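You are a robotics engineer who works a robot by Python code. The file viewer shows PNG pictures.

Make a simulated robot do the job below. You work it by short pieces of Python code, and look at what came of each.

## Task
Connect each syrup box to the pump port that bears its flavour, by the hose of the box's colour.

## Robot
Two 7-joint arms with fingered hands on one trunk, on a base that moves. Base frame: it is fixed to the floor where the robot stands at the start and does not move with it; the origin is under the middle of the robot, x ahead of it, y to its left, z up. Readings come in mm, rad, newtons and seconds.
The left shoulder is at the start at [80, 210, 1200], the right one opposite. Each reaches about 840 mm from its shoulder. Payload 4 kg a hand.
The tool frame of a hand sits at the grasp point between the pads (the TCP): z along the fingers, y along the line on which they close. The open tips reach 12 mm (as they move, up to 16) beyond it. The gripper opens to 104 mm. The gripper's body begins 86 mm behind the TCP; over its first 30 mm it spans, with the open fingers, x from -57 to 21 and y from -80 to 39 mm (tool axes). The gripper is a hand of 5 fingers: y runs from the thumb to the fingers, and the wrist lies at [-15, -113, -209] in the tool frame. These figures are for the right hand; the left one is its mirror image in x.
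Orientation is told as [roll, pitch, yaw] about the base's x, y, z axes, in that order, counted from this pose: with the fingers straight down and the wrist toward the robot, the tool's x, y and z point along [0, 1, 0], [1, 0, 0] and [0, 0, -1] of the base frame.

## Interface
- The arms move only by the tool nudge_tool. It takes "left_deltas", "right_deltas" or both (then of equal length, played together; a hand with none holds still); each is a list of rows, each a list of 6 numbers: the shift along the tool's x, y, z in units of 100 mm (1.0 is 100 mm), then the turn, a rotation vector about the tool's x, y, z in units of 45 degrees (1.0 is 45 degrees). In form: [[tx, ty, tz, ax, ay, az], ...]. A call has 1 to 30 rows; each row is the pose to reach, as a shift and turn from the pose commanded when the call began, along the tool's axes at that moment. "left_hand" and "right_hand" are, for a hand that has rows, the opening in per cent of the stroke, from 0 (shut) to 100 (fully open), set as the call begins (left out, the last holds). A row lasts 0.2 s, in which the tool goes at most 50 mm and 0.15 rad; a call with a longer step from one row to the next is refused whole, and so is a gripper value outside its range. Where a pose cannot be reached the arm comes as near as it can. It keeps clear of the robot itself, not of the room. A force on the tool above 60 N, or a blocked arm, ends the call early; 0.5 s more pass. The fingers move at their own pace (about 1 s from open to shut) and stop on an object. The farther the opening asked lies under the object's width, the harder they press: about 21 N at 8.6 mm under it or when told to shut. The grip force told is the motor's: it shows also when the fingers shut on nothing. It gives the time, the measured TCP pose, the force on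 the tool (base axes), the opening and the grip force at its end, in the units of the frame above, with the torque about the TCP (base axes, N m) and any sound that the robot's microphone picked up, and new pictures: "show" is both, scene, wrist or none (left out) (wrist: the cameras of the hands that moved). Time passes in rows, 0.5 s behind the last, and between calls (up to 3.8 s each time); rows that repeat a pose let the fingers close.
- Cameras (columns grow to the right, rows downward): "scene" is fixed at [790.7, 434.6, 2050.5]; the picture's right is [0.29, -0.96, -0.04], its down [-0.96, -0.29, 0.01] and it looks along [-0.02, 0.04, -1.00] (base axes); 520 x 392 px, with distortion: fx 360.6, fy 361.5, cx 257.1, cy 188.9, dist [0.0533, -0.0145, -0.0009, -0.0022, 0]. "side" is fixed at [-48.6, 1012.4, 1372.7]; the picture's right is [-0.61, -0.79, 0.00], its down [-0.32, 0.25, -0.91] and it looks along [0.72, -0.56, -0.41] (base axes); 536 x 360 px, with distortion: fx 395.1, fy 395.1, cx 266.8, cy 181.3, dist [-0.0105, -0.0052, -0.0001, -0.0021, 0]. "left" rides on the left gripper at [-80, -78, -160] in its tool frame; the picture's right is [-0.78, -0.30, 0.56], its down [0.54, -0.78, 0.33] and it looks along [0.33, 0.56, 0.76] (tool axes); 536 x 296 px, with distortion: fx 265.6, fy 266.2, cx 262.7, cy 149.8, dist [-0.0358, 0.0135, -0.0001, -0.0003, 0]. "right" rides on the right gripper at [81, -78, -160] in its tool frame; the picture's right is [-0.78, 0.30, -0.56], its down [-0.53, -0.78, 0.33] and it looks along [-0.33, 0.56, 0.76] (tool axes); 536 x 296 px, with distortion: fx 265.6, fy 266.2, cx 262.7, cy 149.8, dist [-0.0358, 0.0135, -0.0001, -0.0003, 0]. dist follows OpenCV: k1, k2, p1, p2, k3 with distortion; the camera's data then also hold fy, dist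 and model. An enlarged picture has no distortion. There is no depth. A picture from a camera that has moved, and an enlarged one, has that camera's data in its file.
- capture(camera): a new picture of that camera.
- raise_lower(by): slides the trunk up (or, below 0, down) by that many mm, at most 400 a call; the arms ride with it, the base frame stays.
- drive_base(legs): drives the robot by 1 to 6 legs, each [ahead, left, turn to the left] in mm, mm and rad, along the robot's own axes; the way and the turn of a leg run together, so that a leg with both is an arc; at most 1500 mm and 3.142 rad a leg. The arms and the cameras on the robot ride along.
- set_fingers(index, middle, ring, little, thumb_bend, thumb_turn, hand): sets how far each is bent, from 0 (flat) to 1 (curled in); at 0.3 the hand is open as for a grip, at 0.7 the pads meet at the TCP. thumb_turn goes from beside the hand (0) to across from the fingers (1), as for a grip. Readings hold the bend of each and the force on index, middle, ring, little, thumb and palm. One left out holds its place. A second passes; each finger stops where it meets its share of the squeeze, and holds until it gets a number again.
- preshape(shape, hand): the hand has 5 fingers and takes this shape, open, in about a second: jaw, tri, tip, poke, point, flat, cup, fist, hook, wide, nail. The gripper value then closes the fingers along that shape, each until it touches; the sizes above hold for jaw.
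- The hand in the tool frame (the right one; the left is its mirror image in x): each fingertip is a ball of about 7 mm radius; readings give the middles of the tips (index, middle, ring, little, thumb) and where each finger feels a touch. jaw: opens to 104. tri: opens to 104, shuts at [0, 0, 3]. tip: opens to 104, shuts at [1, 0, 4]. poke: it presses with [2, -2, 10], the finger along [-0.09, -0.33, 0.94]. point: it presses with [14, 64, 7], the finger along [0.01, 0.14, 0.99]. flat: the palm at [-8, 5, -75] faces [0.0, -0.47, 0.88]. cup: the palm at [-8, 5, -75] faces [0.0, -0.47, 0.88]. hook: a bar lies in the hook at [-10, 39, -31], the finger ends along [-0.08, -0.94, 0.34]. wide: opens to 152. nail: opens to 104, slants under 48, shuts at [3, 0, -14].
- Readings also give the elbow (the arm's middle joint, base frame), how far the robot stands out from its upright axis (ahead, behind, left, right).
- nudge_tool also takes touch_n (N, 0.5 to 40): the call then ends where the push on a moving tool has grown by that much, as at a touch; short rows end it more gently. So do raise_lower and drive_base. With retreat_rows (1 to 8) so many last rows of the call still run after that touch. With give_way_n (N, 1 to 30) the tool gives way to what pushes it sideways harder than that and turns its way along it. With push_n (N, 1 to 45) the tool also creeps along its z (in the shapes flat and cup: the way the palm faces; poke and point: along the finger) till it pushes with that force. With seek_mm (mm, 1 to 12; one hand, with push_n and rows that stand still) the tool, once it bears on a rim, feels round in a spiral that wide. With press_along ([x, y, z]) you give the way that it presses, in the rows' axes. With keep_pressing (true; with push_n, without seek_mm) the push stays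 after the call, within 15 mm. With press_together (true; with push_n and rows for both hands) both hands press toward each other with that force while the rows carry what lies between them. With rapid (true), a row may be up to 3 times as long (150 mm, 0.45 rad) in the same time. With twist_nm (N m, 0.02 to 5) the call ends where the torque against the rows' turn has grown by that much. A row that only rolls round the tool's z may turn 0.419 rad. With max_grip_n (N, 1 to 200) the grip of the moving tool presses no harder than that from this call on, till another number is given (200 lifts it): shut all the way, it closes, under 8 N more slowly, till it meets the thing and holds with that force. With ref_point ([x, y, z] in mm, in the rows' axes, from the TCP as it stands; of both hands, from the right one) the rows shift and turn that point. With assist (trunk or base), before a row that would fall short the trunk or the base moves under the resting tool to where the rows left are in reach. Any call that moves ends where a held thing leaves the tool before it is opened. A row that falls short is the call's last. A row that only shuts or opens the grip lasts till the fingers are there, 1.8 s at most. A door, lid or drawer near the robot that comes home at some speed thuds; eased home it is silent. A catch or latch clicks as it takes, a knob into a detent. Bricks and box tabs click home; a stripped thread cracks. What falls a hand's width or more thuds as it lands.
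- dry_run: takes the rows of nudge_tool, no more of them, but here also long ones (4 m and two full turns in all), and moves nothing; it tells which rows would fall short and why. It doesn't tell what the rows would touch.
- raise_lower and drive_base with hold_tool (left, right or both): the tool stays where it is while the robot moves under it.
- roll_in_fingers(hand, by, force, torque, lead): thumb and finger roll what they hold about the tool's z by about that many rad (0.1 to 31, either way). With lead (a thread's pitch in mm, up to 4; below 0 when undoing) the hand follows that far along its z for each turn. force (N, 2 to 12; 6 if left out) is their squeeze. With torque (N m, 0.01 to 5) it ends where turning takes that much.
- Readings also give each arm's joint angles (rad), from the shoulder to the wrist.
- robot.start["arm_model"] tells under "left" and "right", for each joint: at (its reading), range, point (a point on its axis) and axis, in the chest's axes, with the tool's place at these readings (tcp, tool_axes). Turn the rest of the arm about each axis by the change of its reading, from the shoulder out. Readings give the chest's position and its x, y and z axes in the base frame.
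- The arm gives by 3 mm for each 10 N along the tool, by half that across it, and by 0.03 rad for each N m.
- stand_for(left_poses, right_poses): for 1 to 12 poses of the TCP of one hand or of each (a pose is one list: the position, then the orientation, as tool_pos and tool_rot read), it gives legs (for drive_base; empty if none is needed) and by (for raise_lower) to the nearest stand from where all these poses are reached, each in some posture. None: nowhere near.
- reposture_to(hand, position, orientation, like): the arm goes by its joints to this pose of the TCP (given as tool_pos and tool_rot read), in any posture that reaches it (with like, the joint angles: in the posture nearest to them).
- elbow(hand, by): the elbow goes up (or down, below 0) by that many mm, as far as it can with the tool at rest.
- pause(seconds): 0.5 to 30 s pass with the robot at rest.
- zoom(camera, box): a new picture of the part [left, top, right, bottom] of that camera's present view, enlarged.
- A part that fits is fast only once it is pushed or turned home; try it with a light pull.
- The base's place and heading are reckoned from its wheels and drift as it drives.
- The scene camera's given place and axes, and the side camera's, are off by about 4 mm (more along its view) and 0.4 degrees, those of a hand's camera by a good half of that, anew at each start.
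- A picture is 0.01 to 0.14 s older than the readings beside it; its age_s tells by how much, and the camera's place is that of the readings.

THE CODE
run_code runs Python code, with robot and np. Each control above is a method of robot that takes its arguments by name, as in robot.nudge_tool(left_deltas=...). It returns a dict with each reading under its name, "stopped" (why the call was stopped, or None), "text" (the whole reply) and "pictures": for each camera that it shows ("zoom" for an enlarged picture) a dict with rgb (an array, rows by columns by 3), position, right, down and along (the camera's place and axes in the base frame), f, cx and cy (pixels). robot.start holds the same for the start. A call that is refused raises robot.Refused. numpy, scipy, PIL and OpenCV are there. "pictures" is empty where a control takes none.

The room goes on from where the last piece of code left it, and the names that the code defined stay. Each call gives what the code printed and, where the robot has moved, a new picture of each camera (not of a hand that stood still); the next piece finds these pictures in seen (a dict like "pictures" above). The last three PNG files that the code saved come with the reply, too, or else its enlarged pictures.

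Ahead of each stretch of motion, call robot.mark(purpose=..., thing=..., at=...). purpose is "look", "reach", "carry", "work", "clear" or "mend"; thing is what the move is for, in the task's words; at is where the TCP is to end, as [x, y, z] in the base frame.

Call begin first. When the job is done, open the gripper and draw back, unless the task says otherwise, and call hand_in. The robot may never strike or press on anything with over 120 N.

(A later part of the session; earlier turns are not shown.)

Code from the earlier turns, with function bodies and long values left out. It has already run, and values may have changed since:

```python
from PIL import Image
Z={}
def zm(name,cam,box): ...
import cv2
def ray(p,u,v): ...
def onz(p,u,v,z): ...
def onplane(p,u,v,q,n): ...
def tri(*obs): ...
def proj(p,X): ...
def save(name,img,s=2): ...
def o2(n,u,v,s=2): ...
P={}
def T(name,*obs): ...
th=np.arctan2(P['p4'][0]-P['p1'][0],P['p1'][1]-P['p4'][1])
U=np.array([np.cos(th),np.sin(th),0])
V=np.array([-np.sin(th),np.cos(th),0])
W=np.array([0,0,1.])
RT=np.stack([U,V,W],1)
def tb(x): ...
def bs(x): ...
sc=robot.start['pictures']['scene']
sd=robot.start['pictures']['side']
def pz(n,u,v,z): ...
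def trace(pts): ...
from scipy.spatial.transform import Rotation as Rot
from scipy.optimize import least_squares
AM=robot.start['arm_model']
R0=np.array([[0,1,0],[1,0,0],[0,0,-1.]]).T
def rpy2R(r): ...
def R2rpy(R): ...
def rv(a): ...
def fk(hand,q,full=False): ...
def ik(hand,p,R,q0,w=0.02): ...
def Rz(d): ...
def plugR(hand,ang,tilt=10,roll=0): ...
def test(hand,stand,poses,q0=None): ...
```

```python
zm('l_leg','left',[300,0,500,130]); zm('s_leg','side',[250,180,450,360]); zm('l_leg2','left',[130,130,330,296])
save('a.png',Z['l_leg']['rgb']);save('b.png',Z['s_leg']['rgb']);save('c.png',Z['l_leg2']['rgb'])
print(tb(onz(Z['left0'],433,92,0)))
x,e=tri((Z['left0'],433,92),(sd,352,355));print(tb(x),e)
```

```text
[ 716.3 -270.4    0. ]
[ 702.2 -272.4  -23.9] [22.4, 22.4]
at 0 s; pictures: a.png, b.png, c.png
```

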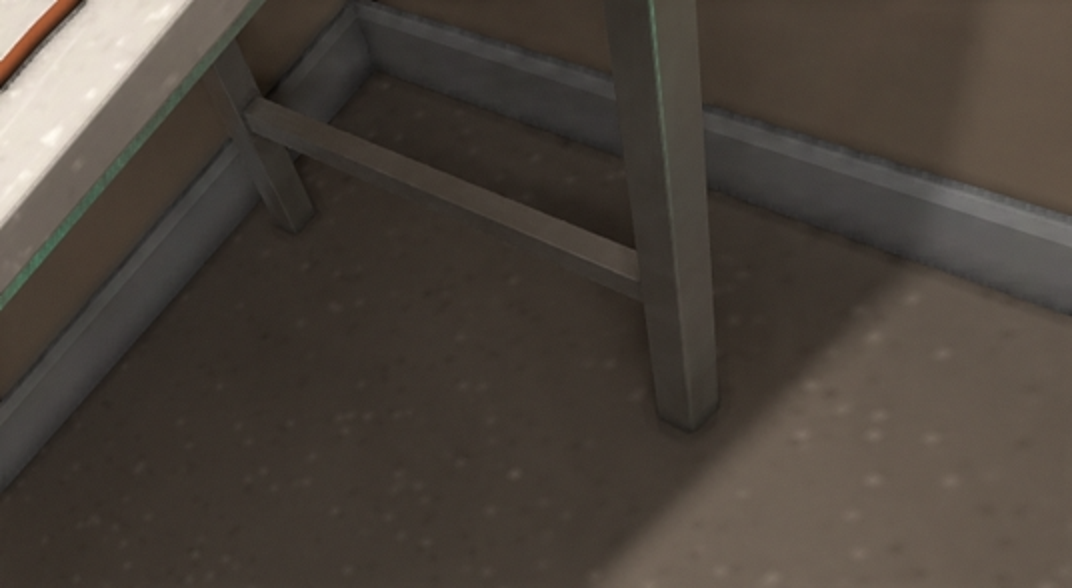

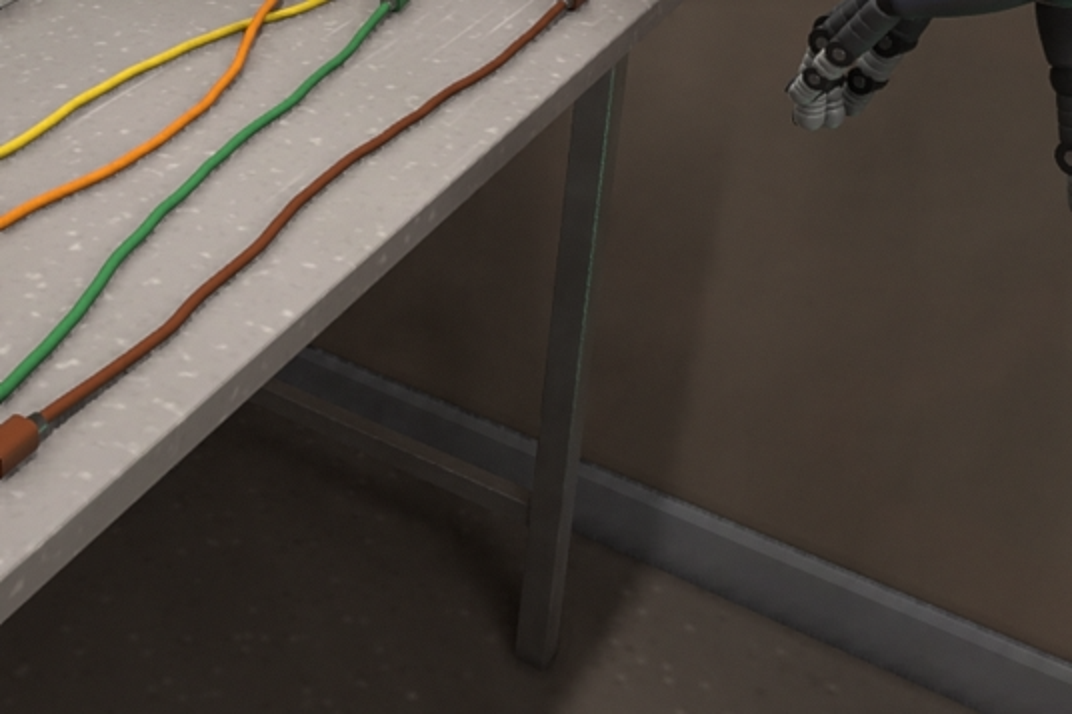

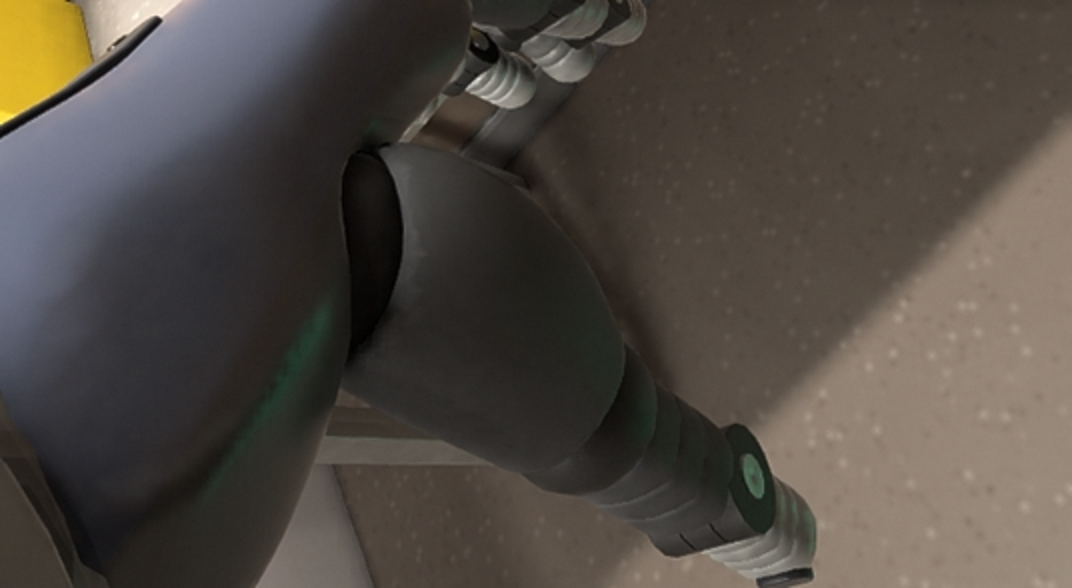

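```python
def flatR(hand,pitch=45,ang=0):
    """palm faces inward (left for the right hand), fingers point ahead and pitch deg down"""
    n_t=np.array([0,-.47,.88]);n_t/=np.linalg.norm(n_t);f_t=np.array([0,.88,.47]);f_t/=np.linalg.norm(f_t)
    n=np.array([0,1.,0])*(1 if hand=='right' else -1);f=np.array([np.cos(np.radians(pitch)),0,-np.sin(np.radians(pitch))])
    A=np.stack([n_t,f_t,np.cross(n_t,f_t)],1);B=np.stack([n,f,np.cross(n,f)],1)
    return Rz(ang)@B@A.T
def palm(hand,p,R): return np.array(p)-R@np.array([-8 if hand=='right' else 8,5,-75])
RB=[('yL',(913,484,860),plugR('right',84)),('p1',(1048,354,900),plugR('right',0,10,15)),('oL',(833,556,860),plugR('right',94)),('juice',(1029,516,900),plugR('right',0,10,15)),('gL',(704,621,860),plugR('right',98)),('p3',(1048,204,900),plugR('right',0,10,15)),
 ('box1',palm('right',(925,634,965),flatR('right')),flatR('right')),('box2',palm('right',(805,634,965),flatR('right')),flatR('right')),('bL',(685,541,860),plugR('right',90)),('cola',(1048,691,900),plugR('right',0,10,25))]
LB=[('box1',palm('left',(925,792,965),flatR('left')),flatR('left')),('box2',palm('left',(805,792,965),flatR('left')),flatR('left'))]
for st in [(410,560,20,1260),(400,560,30,1260)]:
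    print(st);test('right',st,RB);test('left',st,LB)
def tbR(R): return RT.T@R
def bsR(R): return RT@R
def pose(p,R): return list(bs(p))+list(R2rpy(bsR(R)))
r=robot.stand_for(right_poses=[pose(p,R) for n,p,R in RB],left_poses=[pose(p,R) for n,p,R in LB]);print(r)
```

```text
(410, 560, 20, 1260)
yL         e=0 er=0.00 [-0.28, -0.06, 0.37, 1.91, -0.07, -1.19, 0.43] elbow [521. 372. 962.]
p1         e=0 er=0.00 [-0.26, 0.88, 1.05, 1.26, -1.05, -1.46, 1.26] elbow [ 729.  531. 1060.]
oL         e=0 er=0.00 [-0.66, -0.24, 0.36, 2.04, -0.17, -1.19, 0.69] elbow [502. 315. 973.]
juice      e=0 er=0.00 [-0.6, 0.96, 1.11, 1.16, -1.22, -1.52, 1.62] elbow [ 681.  594. 1081.]
gL         e=0 er=0.00 [-0.85, -0.34, -0.09, 2.11, -0.55, -1.36, 1.2] elbow [514. 277. 983.]
p3         e=0 er=0.00 [0.2, 0.83, 0.81, 1.17, -0.82, -1.44, 1.04] elbow [ 763.  434. 1047.]
box1       e=0 er=0.00 [-0.69, 0.18, 0.45, 1.74, -0.07, -1.03, 1.95] elbow [567. 424. 962.]
box2       e=0 er=0.00 [-0.57, -0.12, -0.05, 2.01, -0.34, -1.08, 2.38] elbow [523. 343. 964.]
bL         e=0 er=0.00 [-0.72, -0.66, -0.18, 2.25, -0.68, -1.24, 1.36] elbow [ 463.  211. 1035.]
cola       e=0 er=0.00 [-0.49, 1.11, 0.76, 0.61, -0.92, -1.55, 2.1] elbow [ 720.  592. 1113.]
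box1       e=0 er=0.00 [-0.77, 0.6, 0.93, 1.39, 0.3, -1.34, 0.85] elbow [ 552.  703. 1007.]
box2       e=0 er=0.00 [-0.75, 0.1, 0.71, 1.83, 0.6, -1.33, 1.1] elbow [420. 766. 960.]
(400, 560, 30, 1260)
yL         e=0 er=0.00 [-0.12, -0.16, 0.46, 1.97, 0.01, -1.17, 0.38] elbow [517. 384. 966.]
p1         e=0 er=0.00 [-0.08, 0.85, 1.09, 1.35, -1.02, -1.45, 1.17] elbow [ 743.  555. 1055.]
oL         e=0 er=0.00 [-0.45, -0.37, 0.35, 2.11, -0.12, -1.14, 0.69] elbow [496. 315. 987.]
juice      e=0 er=0.00 [-0.47, 0.92, 1.17, 1.3, -1.2, -1.51, 1.52] elbow [ 686.  622. 1072.]
gL         e=0 er=0.00 [-0.72, -0.47, -0.09, 2.18, -0.59, -1.33, 1.27] elbow [ 526.  269. 1001.]
p3         e=0 er=0.00 [0.43, 0.81, 0.81, 1.21, -0.78, -1.44, 0.96] elbow [ 778.  450. 1043.]
box1       e=0 er=0.00 [-0.34, 0.07, 0.28, 1.84, -0.02, -1.04, 1.97] elbow [570. 421. 959.]
box2       e=0 er=0.00 [0.04, -0.27, -0.4, 2.11, -0.34, -1.01, 2.26] elbow [490. 364. 976.]
bL         e=0 er=0.00 [-0.57, -0.82, -0.19, 2.29, -0.74, -1.16, 1.45] elbow [ 470.  207. 1070.]
cola       e=0 er=0.00 [-0.43, 1.05, 0.93, 0.85, -1.02, -1.56, 1.96] elbow [ 708.  632. 1100.]
box1       e=0 er=0.00 [-0.83, 0.75, 0.88, 1.16, 0.23, -1.26, 0.81] elbow [ 544.  707. 1031.]
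box2       e=0 er=0.00 [-0.79, 0.27, 0.6, 1.67, 0.54, -1.34, 1.06] elbow [422. 752. 967.]
{'stopped': None, 'text': 'legs: [[300.0, 600.0, 0.0], [0.0, 0.0, 1.047]]\nby: 0.0', 'legs': [[300.0, 600.0, 0.0], [0.0, 0.0, 1.047]], 'by': 0.0, 'pictures': {}}
at 0 s; pictures: scene, side
```

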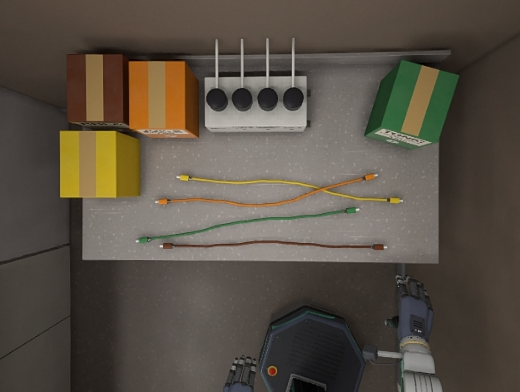

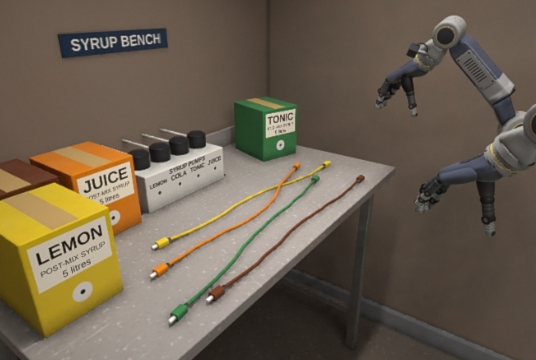

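```python
LAST={}
def keep(r,show=True,hands=('left','right')):
    global LAST
    LAST={**LAST,**{k:v for k,v in r.items() if k not in('pictures','text')}}
    if r.get('stopped'): print('STOPPED:',r['stopped'])
    return r
keep(robot.start)
def arc_leg(cur,tgt):
    d=np.array(tgt[:2])-np.array(cur[:2]);c,s=np.cos(cur[2]),np.sin(cur[2]);d=np.array([c*d[0]+s*d[1],-s*d[0]+c*d[1]])
    t=tgt[2]-cur[2]
    if abs(t)<1e-6: return [float(d[0]),float(d[1]),0.]
    M=np.array([[np.sin(t),-(1-np.cos(t))],[1-np.cos(t),np.sin(t)]])/t
    a=np.linalg.solve(M,d);return [float(a[0]),float(a[1]),float(t)]
tg=bs([410,545,0]);leg=arc_leg(LAST['robot x, y, heading'],[tg[0],tg[1],th+np.radians(25)]);print(leg)
robot.mark(purpose='reach',thing='yellow hose',at=[float(x) for x in bs([935,854,1178])])
r=keep(robot.raise_lower(by=70))
r=keep(robot.drive_base(legs=[leg]));print(r['text'])
```

```text
[456.1389369881963, 525.7259887098783, 0.7251443243671726]
time: 5.4
left_tool_pos: [170.1, 1075.4, 1092.1]
left_tool_rot: [0.001, 0.003, 0.754]
left_wrist_force: [0.8, 0.2, 1.0]
left_ft_torque: [-0.02, -0.01, -0.03]
left_finger_gap: 103.8
left_gripper_force: 0.1
left_shape: jaw
left_bend: [0.3, 0.3, 0.3, 0.3, 0.3, 0.97]
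left_finger forces: [0.0, 0.0, 0.0, 0.1, 0.0, 0.1]
left_fingertips: [[-6.1, 58.0, 3.1], [10.9, 58.7, 4.2], [27.9, 59.6, -0.2], [42.9, 57.3, -19.1], [0.4, -59.4, 2.4]]
left_joint angles: [-0.878, -0.96, 2.086, 2.449, 1.501, -1.7, -0.009]
left_elbow: [-93.9, 872.8, 1088.4]
right_tool_pos: [635.9, 1109.1, 1179.3]
right_tool_rot: [-0.002, 0.002, 0.758]
right_wrist_force: [-0.7, -0.2, 0.1]
right_ft_torque: [-0.01, 0.01, 0.01]
right_finger_gap: 103.8
right_gripper_force: 0.1
right_shape: jaw
right_bend: [0.3, 0.3, 0.3, 0.3, 0.3, 0.97]
right_finger forces: [0.0, 0.0, 0.0, 0.1, 0.1, 0.1]
right_fingertips: [[6.5, 57.6, 3.0], [-10.7, 59.0, 3.7], [-27.3, 58.8, -0.5], [-43.6, 57.2, -19.4], [0.5, -58.7, 2.0]]
right_joint angles: [-0.595, 1.278, 0.091, 1.075, -0.412, -1.752, 0.344]
right_elbow: [495.4, 830.5, 1166.5]
trunk travel left (down, up): [-646.0, 194.0]
robot x, y, heading: [236.4, 654.1, 0.757]
stands out: [681.0, 270.0, 446.0, 299.0]
chest position: [235.9, 655.4, 1271.2]
chest axes: [[0.7271, 0.6866, -0.001], [-0.6866, 0.7271, -0.0005], [0.0004, 0.001, 1.0]]
at 5 s; pictures: scene, right, left, side
```

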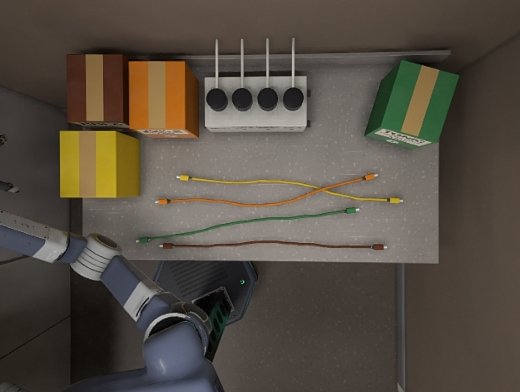

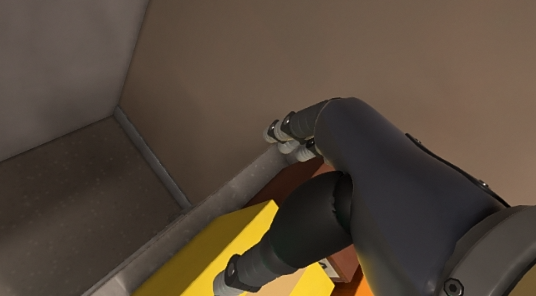

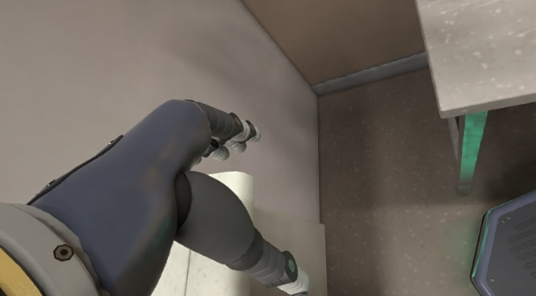

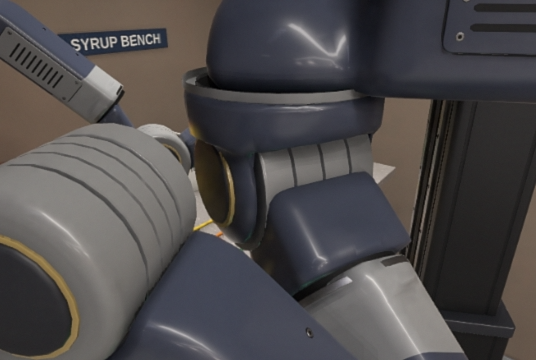

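```python
from scipy.spatial.transform import Slerp
from scipy.interpolate import PchipInterpolator, CubicSpline
REG={'A':RT.T.copy(),'t':np.zeros(3)}   # bench = A @ odom + t
def cur(hand):
    return REG['A']@np.array(LAST[hand+'_tool_pos'])+REG['t'], REG['A']@rpy2R(LAST[hand+'_tool_rot'])
def odom(p): return [float(x) for x in REG['A'].T@(np.array(p,float)-REG['t'])]
def path(hand,wps,step=42,astep=0.125,n=None,ease=True):
    """smooth path through waypoints (bench frame) -> list of poses"""
    p0,R0_=cur(hand);ps=[p0]+[np.array(w[0],float) for w in wps];Rs=[R0_]+[w[1] for w in wps]
    seg=[max(np.linalg.norm(ps[i+1]-ps[i])/step,np.linalg.norm(Rot.from_matrix(Rs[i+1]@Rs[i].T).as_rotvec())/astep,1e-3) for i in range(len(wps))]
    s=np.r_[0,np.cumsum(seg)];f=PchipInterpolator(s,np.array(ps));sl=Slerp(s,Rot.from_matrix(np.array(Rs)))
    ss=np.linspace(0,s[-1],400);pp=f(ss);rr=sl(ss)
    d=np.maximum(np.linalg.norm(np.diff(pp,axis=0),axis=1)/step,(rr[1:]*rr[:-1].inv()).magnitude()/astep)+1e-9
    c=np.r_[0,np.cumsum(d)];L=c[-1]
    if n is None: n=int(min(30,max(1,np.ceil(L+(2 if ease and L>0.3 else 0)))))
    v=np.ones(n)
    if ease and n>=3:
        v[0]=v[-1]=.35
        if n>=5: v[1]=v[-2]=.72
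    t=np.interp(np.cumsum(v)/v.sum()*L,c,ss);t=np.clip(t,0,s[-1])
    return [(f(x),sl(x).as_matrix()) for x in t]
def rows(hand,poses):
    p0,R=cur(hand)
    return [[float(x) for x in np.r_[R.T@(p-p0)/100,Rot.from_matrix(R.T@Q).as_rotvec()/(np.pi/4)]] for p,Q in poses]
def rep(hand):
    p,R=cur(hand);F=REG['A']@np.array(LAST[hand+'_wrist_force'])
    print(hand,'p',p,'F',F,'gap',LAST[hand+'_finger_gap'],'grip',LAST[hand+'_gripper_force'],'ff',LAST[hand+'_finger forces'],'\n  q',LAST[hand+'_joint angles'],'elbow',REG['A']@np.array(LAST[hand+'_elbow'])+REG['t'])
def dry(hand,poses):
    r=robot.dry_run(**{hand+'_deltas':rows(hand,poses)});print('dry:',r['text']);return r
def go(hand,wps,grip=None,step=42,astep=.125,n=None,hold=0,ease=True,**kw):
    ps=path(hand,wps,step,astep,n,ease);ps=ps+[ps[-1]]*hold
    a={hand+'_deltas':rows(hand,ps)}
    if grip is not None:a[hand+'_hand']=grip
    r=keep(robot.nudge_tool(**a,**kw));rep(hand);return r
def mark(purpose,thing,p): robot.mark(purpose=purpose,thing=thing,at=odom(p))
def bcam(c):
    c=dict(c);c['position']=REG['A']@np.array(c['position'])+REG['t']
    for k in('right','down','along'):c[k]=REG['A']@np.array(c[k])
    return c
def fcam(c):
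    c=dict(c);c['position']=tb(c['position'])
    for k in('right','down','along'):c[k]=tb(c[k])
    return c
a=(P['yL_tip']-P['yL_col'])@RT;print(np.degrees(np.arctan2(a[1],a[0])))
Rg=plugR('right',84);pg=tb(P['yL_tip'])-np.array([np.cos(np.radians(84)),np.sin(np.radians(84)),0])*28;pg[2]=861
wps=[((915,640,1110),Rot.from_matrix(cur('right')[1]).as_matrix()@np.eye(3)),(pg+[0,0,65],Rg)]
wps[0]=(wps[0][0],Slerp([0,1],Rot.from_matrix([cur('right')[1],Rg]))(.6).as_matrix())
wps=[((918,620,1120),wps[0][1]),((914,500,1010),Rg),(pg+[0,0,65],Rg)]
print(pg);dry('right',path('right',wps))
mark('reach','yellow hose',pg)
r=keep(robot.preshape(shape='tri',hand='right'));print(r['right_fingertips'],r['right_bend'])
```

```text
84.19406237036794
[912.3 482.1 861. ]
dry: every row is in reach
right fingertips at the last pose, as now bent (base frame): [[791.0, 741.0, 924.0], [795.0, 725.0, 920.0], [798.0, 708.0, 921.0], [799.0, 690.0, 937.0], [677.0, 714.0, 924.0]]
[[8.1, 58.7, 3.1], [-9.5, 59.2, 4.2], [-25.2, -6.6, -49.7], [-37.6, -8.8, -57.5], [0.5, -58.7, 2.0]] [0.31, 0.3, 0.92, 0.93, 0.3, 0.97]
at 6 s; pictures: scene, side
```

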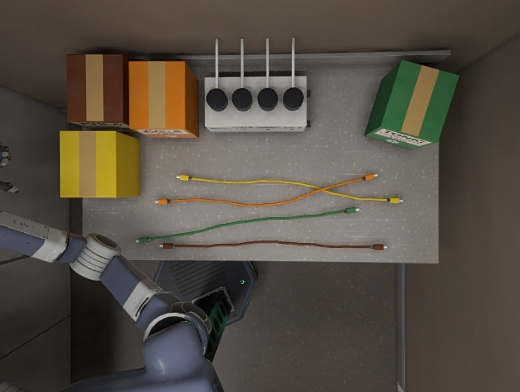

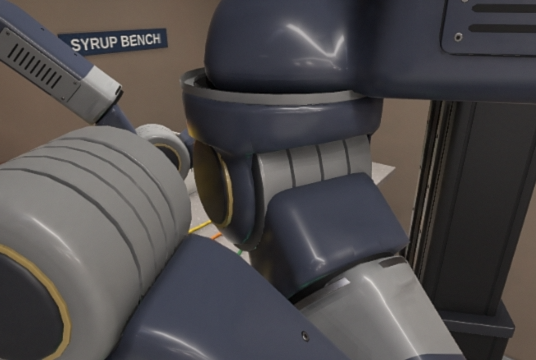

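```python
r=go('right',wps,grip=40,show='wrist');print(r['right_fingertips'])
def shot(name,cam,box=None):
    if box is None: c=robot.capture(camera=cam)['pictures'][cam]
    else: c=robot.zoom(camera=cam,box=[int(b) for b in box])['pictures']['zoom']
    Z[name]=c;return c
def around(name,cam,X,half=45):
    """zoom around bench point X"""
    c=robot.capture(camera=cam)['pictures'][cam];cb=bcam(c) if cam in('left','right') else fcam(c)
    u,v=proj(cb,X);h,w=c['rgb'].shape[:2];hv=half*h/w
    u=np.clip(u,half,w-half);v=np.clip(v,hv,h-hv)
    z=shot(name,cam,[u-half,v-hv,u+half,v+hv]);z=dict(z)
    if cam in('left','right'): z['tool']=(np.array(LAST[cam+'_tool_pos']),rpy2R(LAST[cam+'_tool_rot']))
    Z[name]=z;return z
def draw(fn,name,pts,hand=True,s=2):
    c=Z[name];cb=bcam(c) if 'tool' in c else fcam(c)
    im=np.array(Image.fromarray(c['rgb']).resize((c['rgb'].shape[1]*s,c['rgb'].shape[0]*s),Image.BICUBIC))
    for X in pts:
        u,v=(proj(cb,X)+.5)*s-.5
        if abs(u)<5000 and abs(v)<5000: cv2.drawMarker(im,(int(round(u)),int(round(v))),(255,0,255),cv2.MARKER_CROSS,10,1)
    Image.fromarray(im).save(fn)
around('h1','right',pg,70);draw('a.png','h1',[tb(P['yL_tip']),tb(P['yL_col'])])
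```

```text
right p [913.  480.5 924.9] F [-0.4 -0.1 -0.2] gap 41.7 grip 0.0 ff [0.1, 0.0, 0.0, 0.0, 0.0, 0.1] 
  q [-1.011, -0.208, 1.194, 2.115, 0.051, -1.379, 0.524] elbow [553.4 338.7 977.8]
[[9.0, 26.8, 4.0], [-8.8, 28.0, 3.9], [-25.2, -8.0, -55.1], [-35.8, -8.4, -62.0], [-0.3, -27.8, 2.8]]
at 10 s; pictures: scene, right, side, a.png
```

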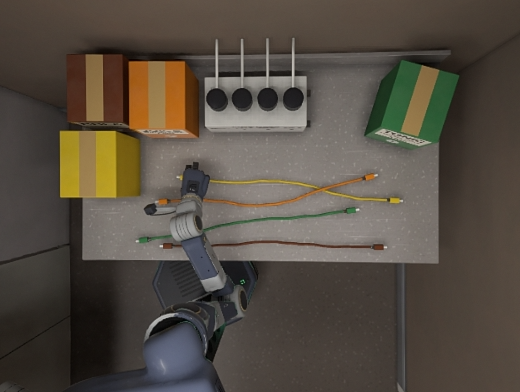

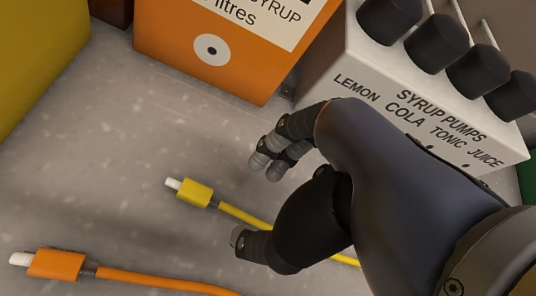

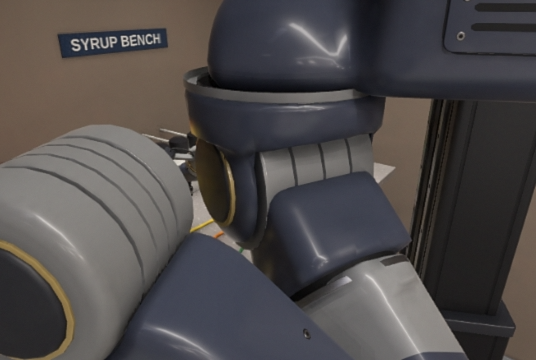

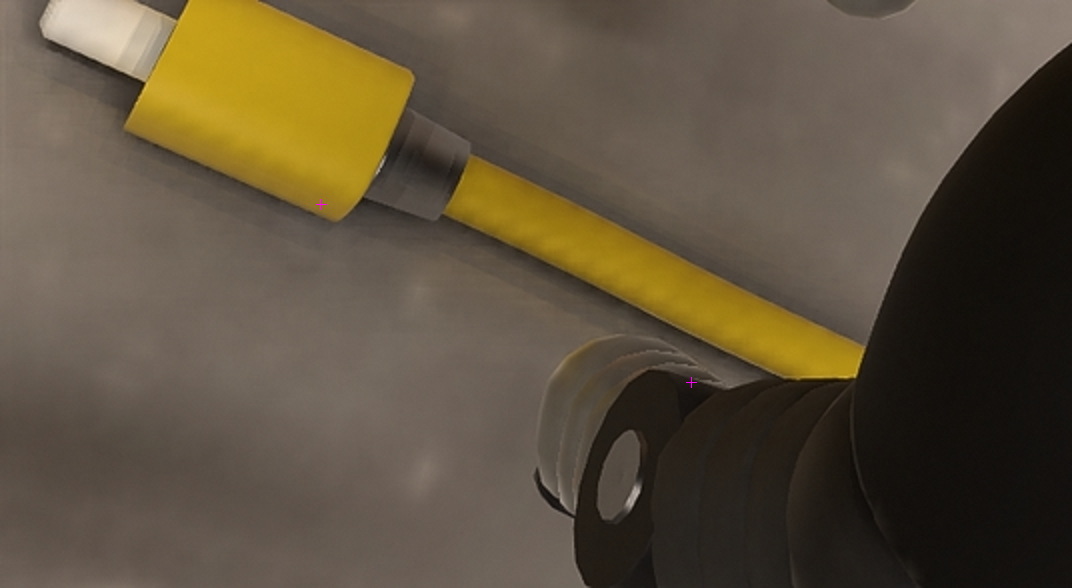

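```python
def hz(name,cam,box=None):
    z=dict(shot(name,cam,box));z['tool']=(np.array(LAST[cam+'_tool_pos']),rpy2R(LAST[cam+'_tool_rot']));Z[name]=z;return z
hz('r1','right',[0,160,240,296]);hz('r2','right',[120,0,320,115]);hz('r3','right',[340,80,536,190])
save('a.png',Z['r1']['rgb']);save('b.png',Z['r2']['rgb']);save('c.png',Z['r3']['rgb'])
```

```text
at 10 s; pictures: a.png, b.png, c.png
```

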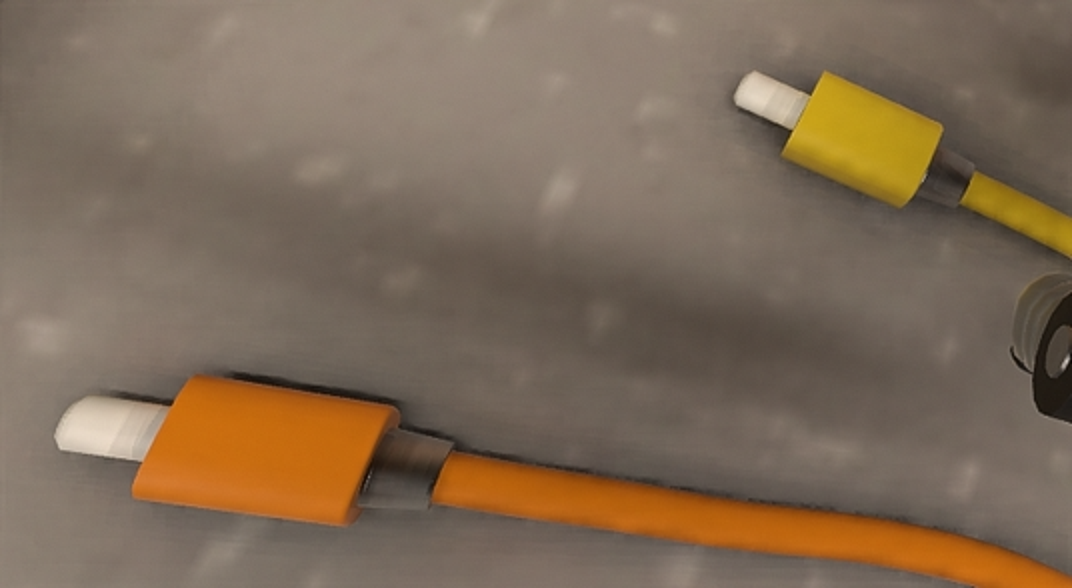

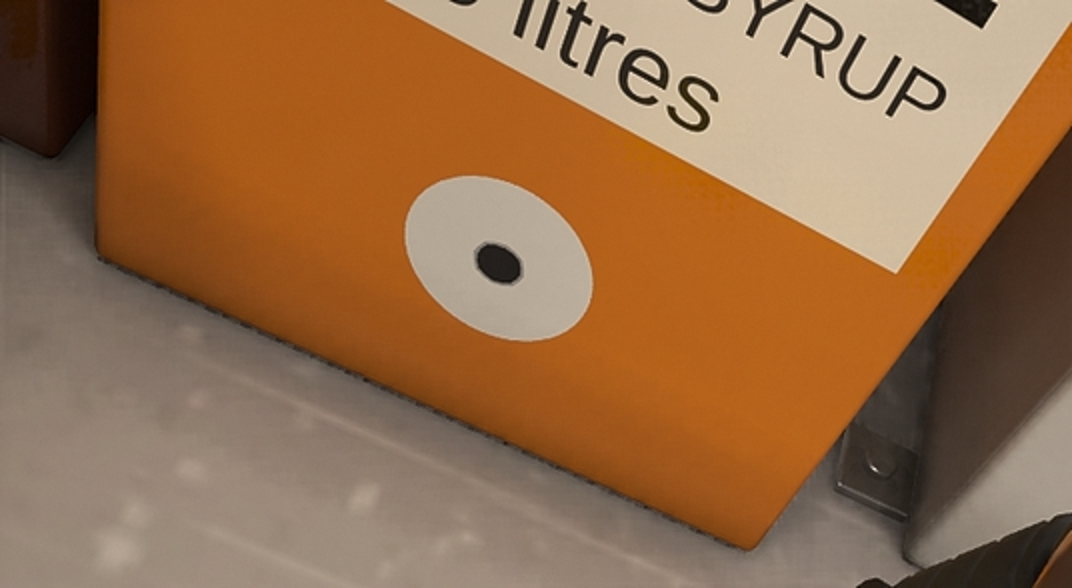

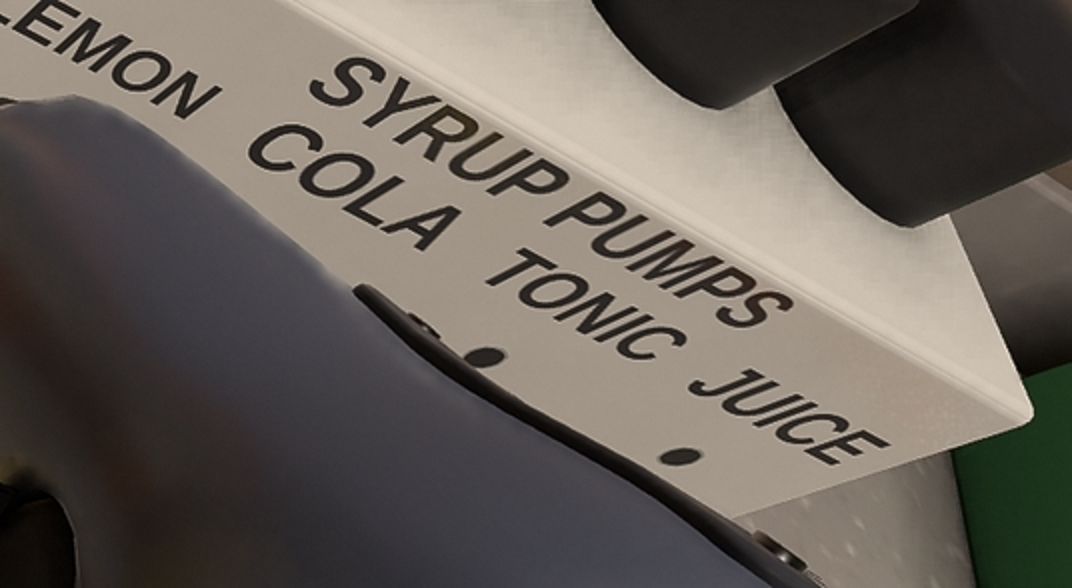

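```python
LM={k:tb(v) for k,v in P.items()}
for k in LM: LM[k][2]-=0.0033*(LM[k][1]-354)
def register(obs,freez=True):
    A0,t0=REG['A'].copy(),REG['t'].copy();c0=np.array([900,400,0.])
    def setp(x):
        Q=rv([0,0,x[0]/1000]);REG['A']=Q@A0;REG['t']=Q@(t0-c0)+c0+np.array([x[1],x[2],x[3] if freez else 0])
    def f(x):
        setp(x);e=[]
        for X,(c,u,v) in obs:
            o,d=ray(bcam(c),u,v);e+=list(np.cross(d,X-o))
        return np.r_[e,1e-3*x[3]]
    s=least_squares(f,np.zeros(4));e=f(s.x)[:-1].reshape(-1,3)
    print('dyaw mrad, du, dv, dz',s.x,'res',np.linalg.norm(e,axis=1))
OB=[(LM['yL_tip'],o2('r1',741,86)),(LM['yL_col'],o2('r1',966,188)),(LM['oL_tip'],o2('r1',63,423)),(LM['oL_col'],o2('r1',438,478)),(LM['juice_port'],o2('r2',499,263)),(LM['p3'],o2('r3',486,357)),(LM['p4'],o2('r3',681,457))]
register(OB)
rep('right')
def hb(name,u,v,s=2):
    c,u,v=o2(name,u,v,s);return bcam(c),u,v
for n,u,v in [('r1',741,86),('r1',966,188),('r1',63,423),('r1',438,478)]: print(onz(*hb(n,u,v),855.7))
print('juice corners',onz(*hb('r2',98,256),847),onz(*hb('r2',752,550),847),'cola',onz(*hb('r2',50,158),847))
print('hole',[onplane(*hb('r2',u,v),LM['juice_port'],np.array([1.,0,0])) for u,v in [(476,251),(522,275),(509,245),(488,281),(499,263)]])
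```

```text
dyaw mrad, du, dv, dz [-31.2 -14.8 -37.2  -5.1] res [0.3 0.6 0.2 0.7 0.5 0.2 0.1]
right p [900.7 442.9 919.8] F [-0.4 -0.1 -0.2] gap 41.7 grip 0.0 ff [0.1, 0.0, 0.0, 0.0, 0.0, 0.1] 
  q [-1.011, -0.208, 1.194, 2.115, 0.051, -1.379, 0.524] elbow [536.9 312.4 972.7]
[915.5 509.7 855.7]
[909.7 458.  855.7]
[831.6 582.  855.7]
[835.1 530.4 855.7]
juice corners [1046.1  594.   847. ] [1046.7  436.6  847. ] cola [1066.2  612.8  847. ]
hole [array([1044.5,  520.7,  896.5]), array([1044.5,  510.9,  896.2]), array([1044.5,  515.2,  901.7]), array([1044.5,  516.7,  890.8]), array([1044.5,  515.8,  896.4])]
at 10 s; pictures: none, as the robot has not moved
```

```python
def dirv(a): return np.array([np.cos(np.radians(a)),np.sin(np.radians(a)),0])
tip=np.array([915.5,509.7,855.7]);ang=83.8
Rg=plugR('right',ang);pg=tip-dirv(ang)*29.5;pg[2]=868
mark('reach','yellow hose',pg-[0,0,8])
r=go('right',[(pg+[0,0,22],Rg),(pg,Rg)],step=20,show='wrist')
around('h2','right',pg-[0,0,10],70);draw('a.png','h2',[tip,LM['yL_col']])
```

```text
right p [911.5 481.3 867.9] F [-0.1  0.4  0. ] gap 41.7 grip 0.0 ff [0.1, 0.0, 0.0, 0.0, 0.0, 0.0] 
  q [-1.042, -0.209, 1.068, 1.944, -0.033, -1.21, 0.646] elbow [541.2 309.9 972.9]
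at 12 s; pictures: scene, right, side, a.png
```

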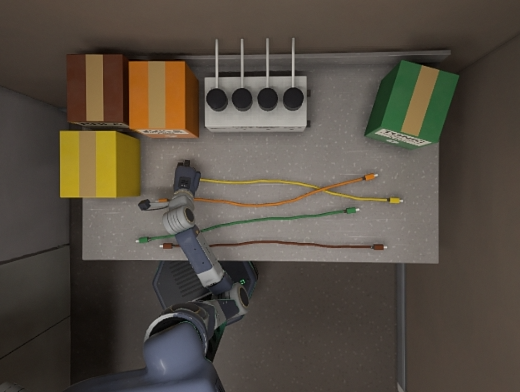

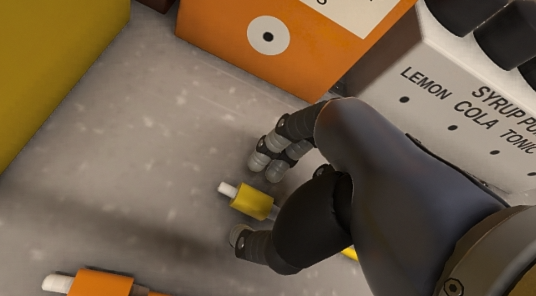

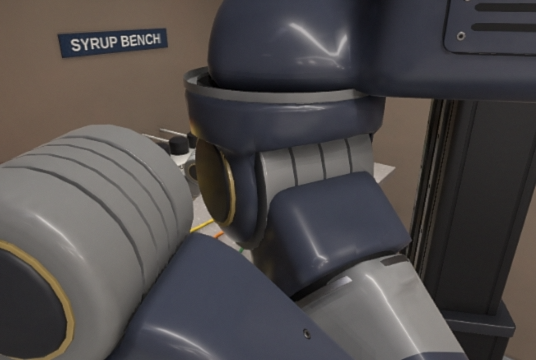

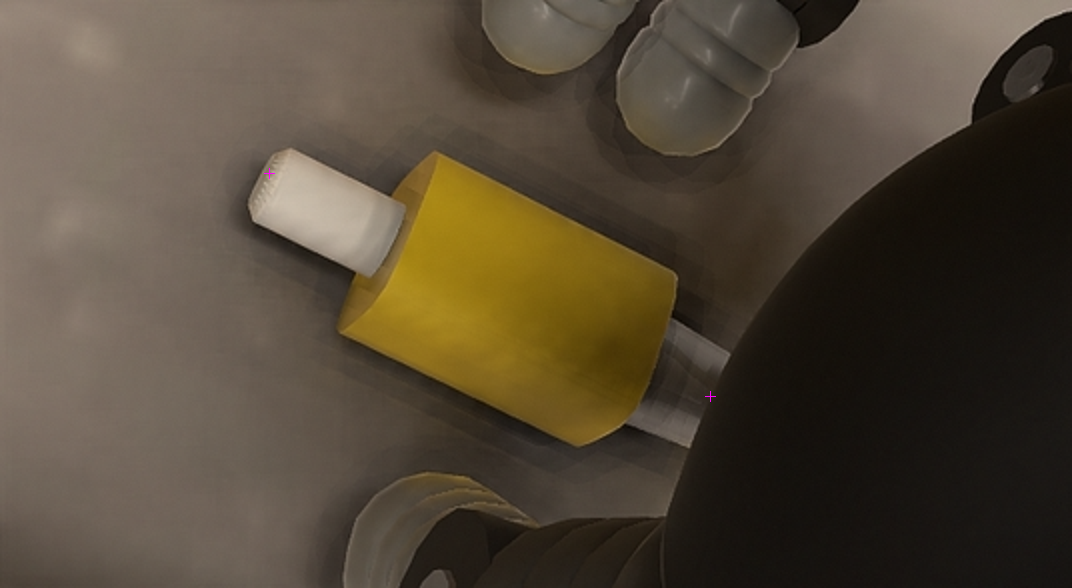

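```python
def darkblob(name,X,rad=40,thr=None):
    """centre of the dark hole near the projection of X"""
    c=Z[name];cb=bcam(c) if 'tool' in c else fcam(c);u,v=proj(cb,X);g=c['rgb'].astype(float).max(2)
    h,w=g.shape;u0,v0=int(max(0,u-rad)),int(max(0,v-rad));sub=g[v0:int(min(h,v+rad)),u0:int(min(w,u+rad))]
    hi=np.median(sub);lo=np.percentile(sub,.5);m=(sub<(lo+hi)/2).astype(np.uint8)
    n,lab,st,ce=cv2.connectedComponentsWithStats(m)
    k=min([i for i in range(1,n) if st[i,4]>25],key=lambda i:np.hypot(ce[i][0]+u0-u,ce[i][1]+v0-v))
    return ce[k][0]+u0,ce[k][1]+v0,st[k,2:5]
PO={}
def seeport(key,hand,half=45):
    nm=f'{key}_{len(Z)}';around(nm,hand,LM[key],half);u,v,st=darkblob(nm,LM[key],60)
    PO.setdefault(key,[]).append((Z[nm],u,v));o,d=ray(bcam(Z[nm]),u,v)
    e=o+d*((LM[key]-o)@d)-LM[key];print(key,'px',round(u,1),round(v,1),st,'off',e,'dist',round((LM[key]-o)@d));return nm
for k in ('p1','p2','p3','juice_port'): nm=seeport(k,'right')
hz('r4','right',[370,70,536,190]);save('a.png',Z['r4']['rgb'])
p,R=cur('right');pg2=pg.copy();pg2[2]=853
r=go('right',[(pg2,Rg)],n=10,ease=False,touch_n=2.0);print(r['text'])
```

```text
p1 px 267.3 150.8 [  58   36 1523] off [-0.3 -0.2 -0.2] dist 327
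p2 px 269.7 151.3 [  57   30 1240] off [-0.3 -0.2 -0.1] dist 375
p3 px 290.1 151.3 [  57   25 1044] off [-0.3 -0.3  0.3] dist 431
juice_port px 267.8 157.9 [  60   56 2545] off [-0.6  0.2 -1. ] dist 252
STOPPED: stopped in row 10 (right hand): the force on the tool changed by as much as was asked; the commanded pose now lies on the row's line, as far along as the tool got
right p [912.1 479.7 858.6] F [-0.4 -0.7  0.8] gap 41.6 grip 0.0 ff [0.0, 0.8, 0.0, 0.0, 0.1, 0.0] 
  q [-1.031, -0.225, 1.047, 1.918, -0.033, -1.173, 0.665] elbow [538.8 305.7 972.6]
time: 14.4
left_tool_pos: [169.7, 1075.2, 1091.4]
left_tool_rot: [0.001, 0.003, 0.754]
left_wrist_force: [0.4, -0.5, -0.2]
left_ft_torque: [0.02, -0.03, 0.01]
left_finger_gap: 103.8
left_gripper_force: 0.1
left_shape: jaw
left_bend: [0.3, 0.3, 0.3, 0.3, 0.3, 0.97]
left_finger forces: [0.0, 0.0, 0.0, 0.0, 0.0, 0.0]
left_fingertips: [[-6.1, 58.0, 3.1], [10.9, 58.7, 4.2], [27.9, 59.6, -0.2], [42.9, 57.3, -19.1], [0.4, -59.4, 2.4]]
left_joint angles: [-0.881, -0.96, 2.082, 2.445, 1.496, -1.698, -0.01]
left_elbow: [-92.4, 876.3, 1088.2]
right_tool_pos: [735.3, 761.4, 863.7]
right_tool_rot: [0.178, 0.002, 0.215]
right_wrist_force: [-0.2, -0.8, 0.8]
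right_ft_torque: [0.03, 0.04, -0.03]
right_finger_gap: 41.6
right_gripper_force: 0.0
right_shape: tri
right_bend: [0.54, 0.54, 0.95, 0.96, 0.54, 1.0]
right_finger forces: [0.0, 0.8, 0.0, 0.0, 0.1, 0.0]
right_fingertips: [[9.0, 26.8, 4.0], [-8.8, 28.0, 3.9], [-25.2, -8.0, -55.1], [-35.8, -8.4, -62.0], [-0.3, -27.8, 2.8]]
right_touch: [-, [-12.8, 25.7, 12.3], -, -, -]
right_joint angles: [-1.031, -0.225, 1.047, 1.918, -0.033, -1.173, 0.665]
right_elbow: [436.5, 477.9, 977.7]
right joints allow a turn about the tool's z of: [3.491, -1.92]
trunk travel left (down, up): [-646.0, 194.0]
robot x, y, heading: [236.4, 654.2, 0.757]
stands out: [489.0, 270.0, 447.0, 342.0]
chest position: [235.0, 655.4, 1269.7]
chest axes: [[0.7271, 0.6865, -0.0007], [-0.6865, 0.7271, -0.0004], [0.0002, 0.0007, 1.0]]
stopped in row 10 (right hand): the force on the tool changed by as much as was asked; the commanded pose now lies on the row's line, as far along as the tool got
at 14 s; pictures: scene, right, side, a.png
```

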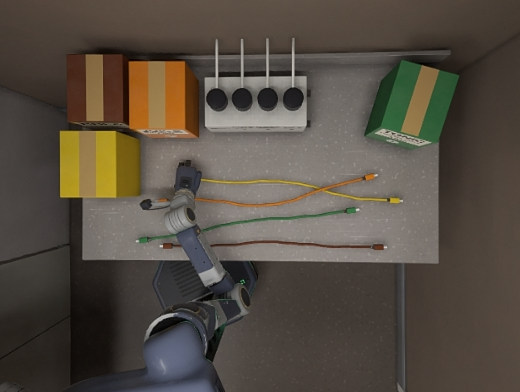

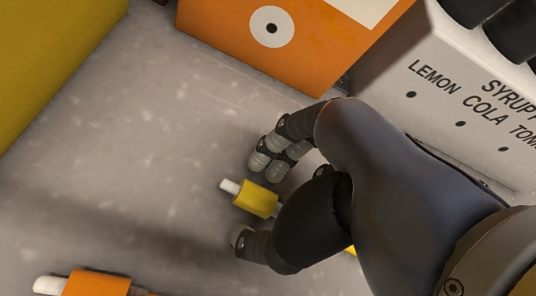

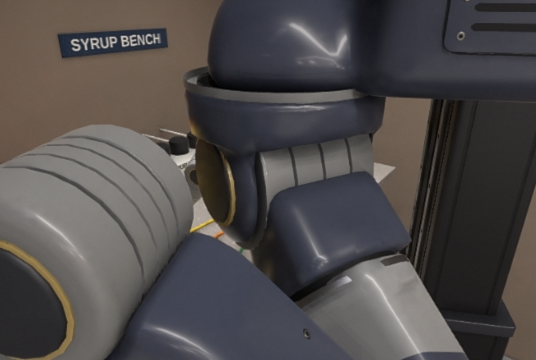

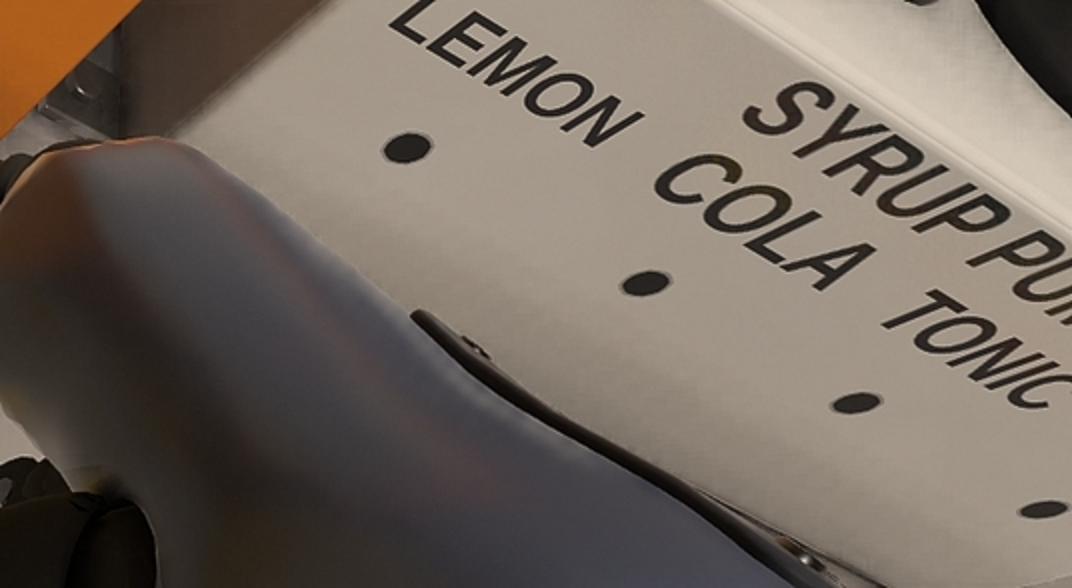

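```python
p,R=cur('right')
r=go('right',[(p+[0,0,.4],R)],grip=0,n=1,hold=2,show='wrist');print(r['right_fingertips'],r['right_touch'])
around('h3','right',p,60);save('a.png',Z['h3']['rgb'])
```

```text
right p [912.1 480.2 858.4] F [ 0.1 -1.   0. ] gap 12.1 grip 21.0 ff [9.8, 9.8, 0.1, 0.1, 19.5, 0.0] 
  q [-1.031, -0.225, 1.047, 1.916, -0.033, -1.173, 0.663] elbow [540.2 306.  974.7]
[[7.5, 11.8, 4.4], [-8.5, 12.2, 3.7], [-25.8, -7.2, -63.6], [-36.3, -8.3, -67.6], [-0.2, -15.4, 2.4]] [[8.3, 8.2, 4.6], [-7.9, 8.5, 4.7], None, None, [-0.7, -10.4, 3.0]]
at 17 s; pictures: scene, right, side, a.png
```

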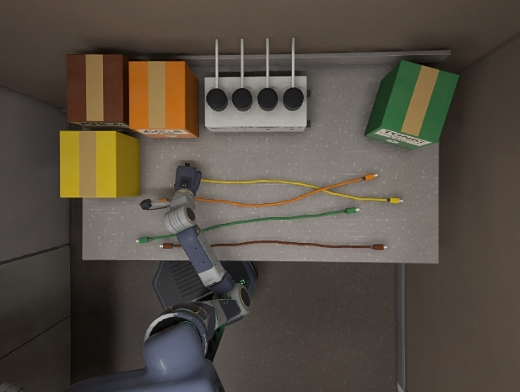

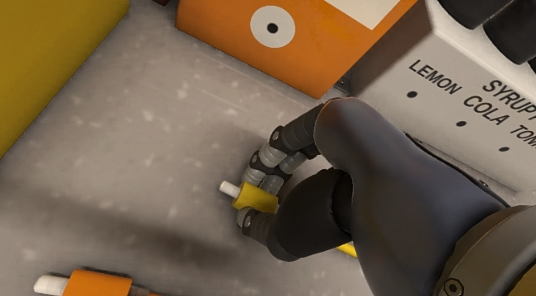

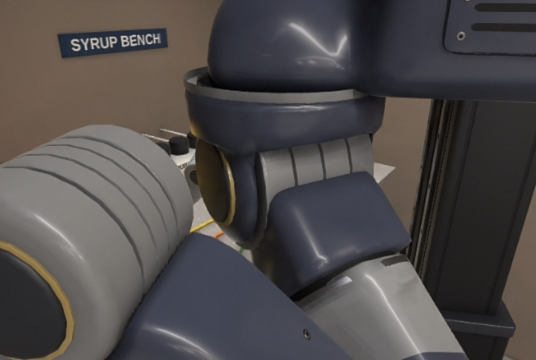

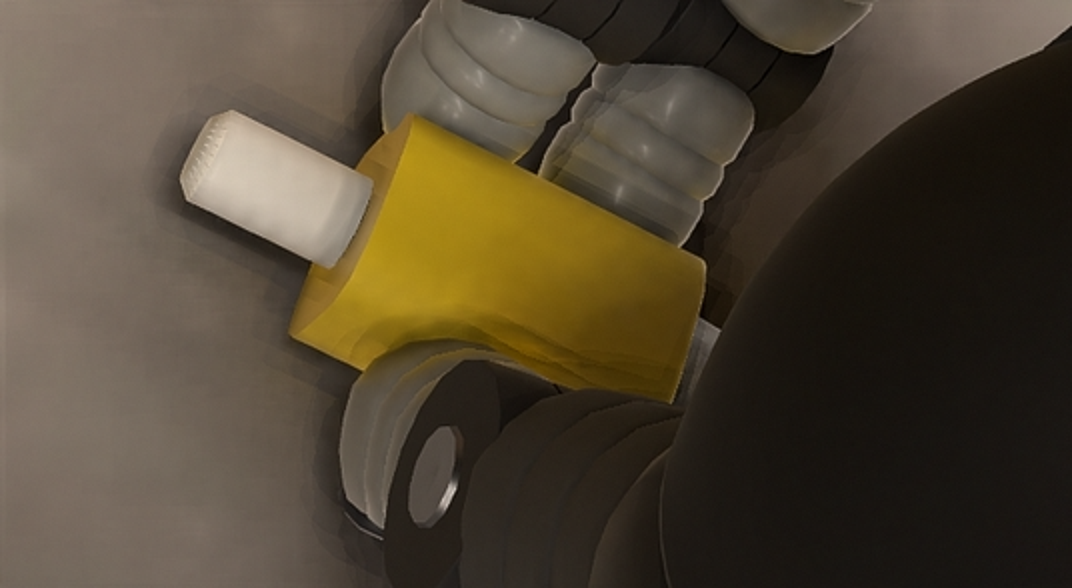

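```python
def tcam(c):
    """camera in the tool frame"""
    p,R=c['tool'];d=dict(c);d['position']=R.T@(np.array(c['position'])-p)
    for k in('right','down','along'):d[k]=R.T@np.array(c[k])
    return d
def ht(name,u,v,s=2):
    c,u,v=o2(name,u,v,s);return tcam(c),u,v
p,R=cur('right')
for u,v in [(203,155),(348,220)]:
    X=onz(*hb('h3',u,v),855.7);print(X,R.T@(X-p),'  y-plane:',onplane(*ht('h3',u,v),[0,-1,0],np.array([0,1.,0])))
print(tcam(Z['h3'])['position'],tcam(Z['h2'])['position'],tcam(Z['h1'])['position'])
ft=np.array([[9.0,26.8,4.0],[-8.8,28.0,3.9]])
c=tcam(Z['h2']);print((proj(c,ft)+.5)*2-.5, 7*c['f']*2/np.linalg.norm(ft[1]-c['position']))
```

```text
[914.4 509.3 855.7] [28.2 -0.8  7.8]   y-plane: [28.4 -1.   7.3]
[913.6 496.3 855.7] [15.5 -0.2  5.6]   y-plane: [16.2 -1.   3.8]
[  81.8  -77.1 -159.5] [  81.3  -79.6 -160.1] [  82.   -78.  -159.3]
[[557.8  11.7]
 [692.3  88.9]] 65.33645059194708
at 17 s; pictures: none, as the robot has not moved
```

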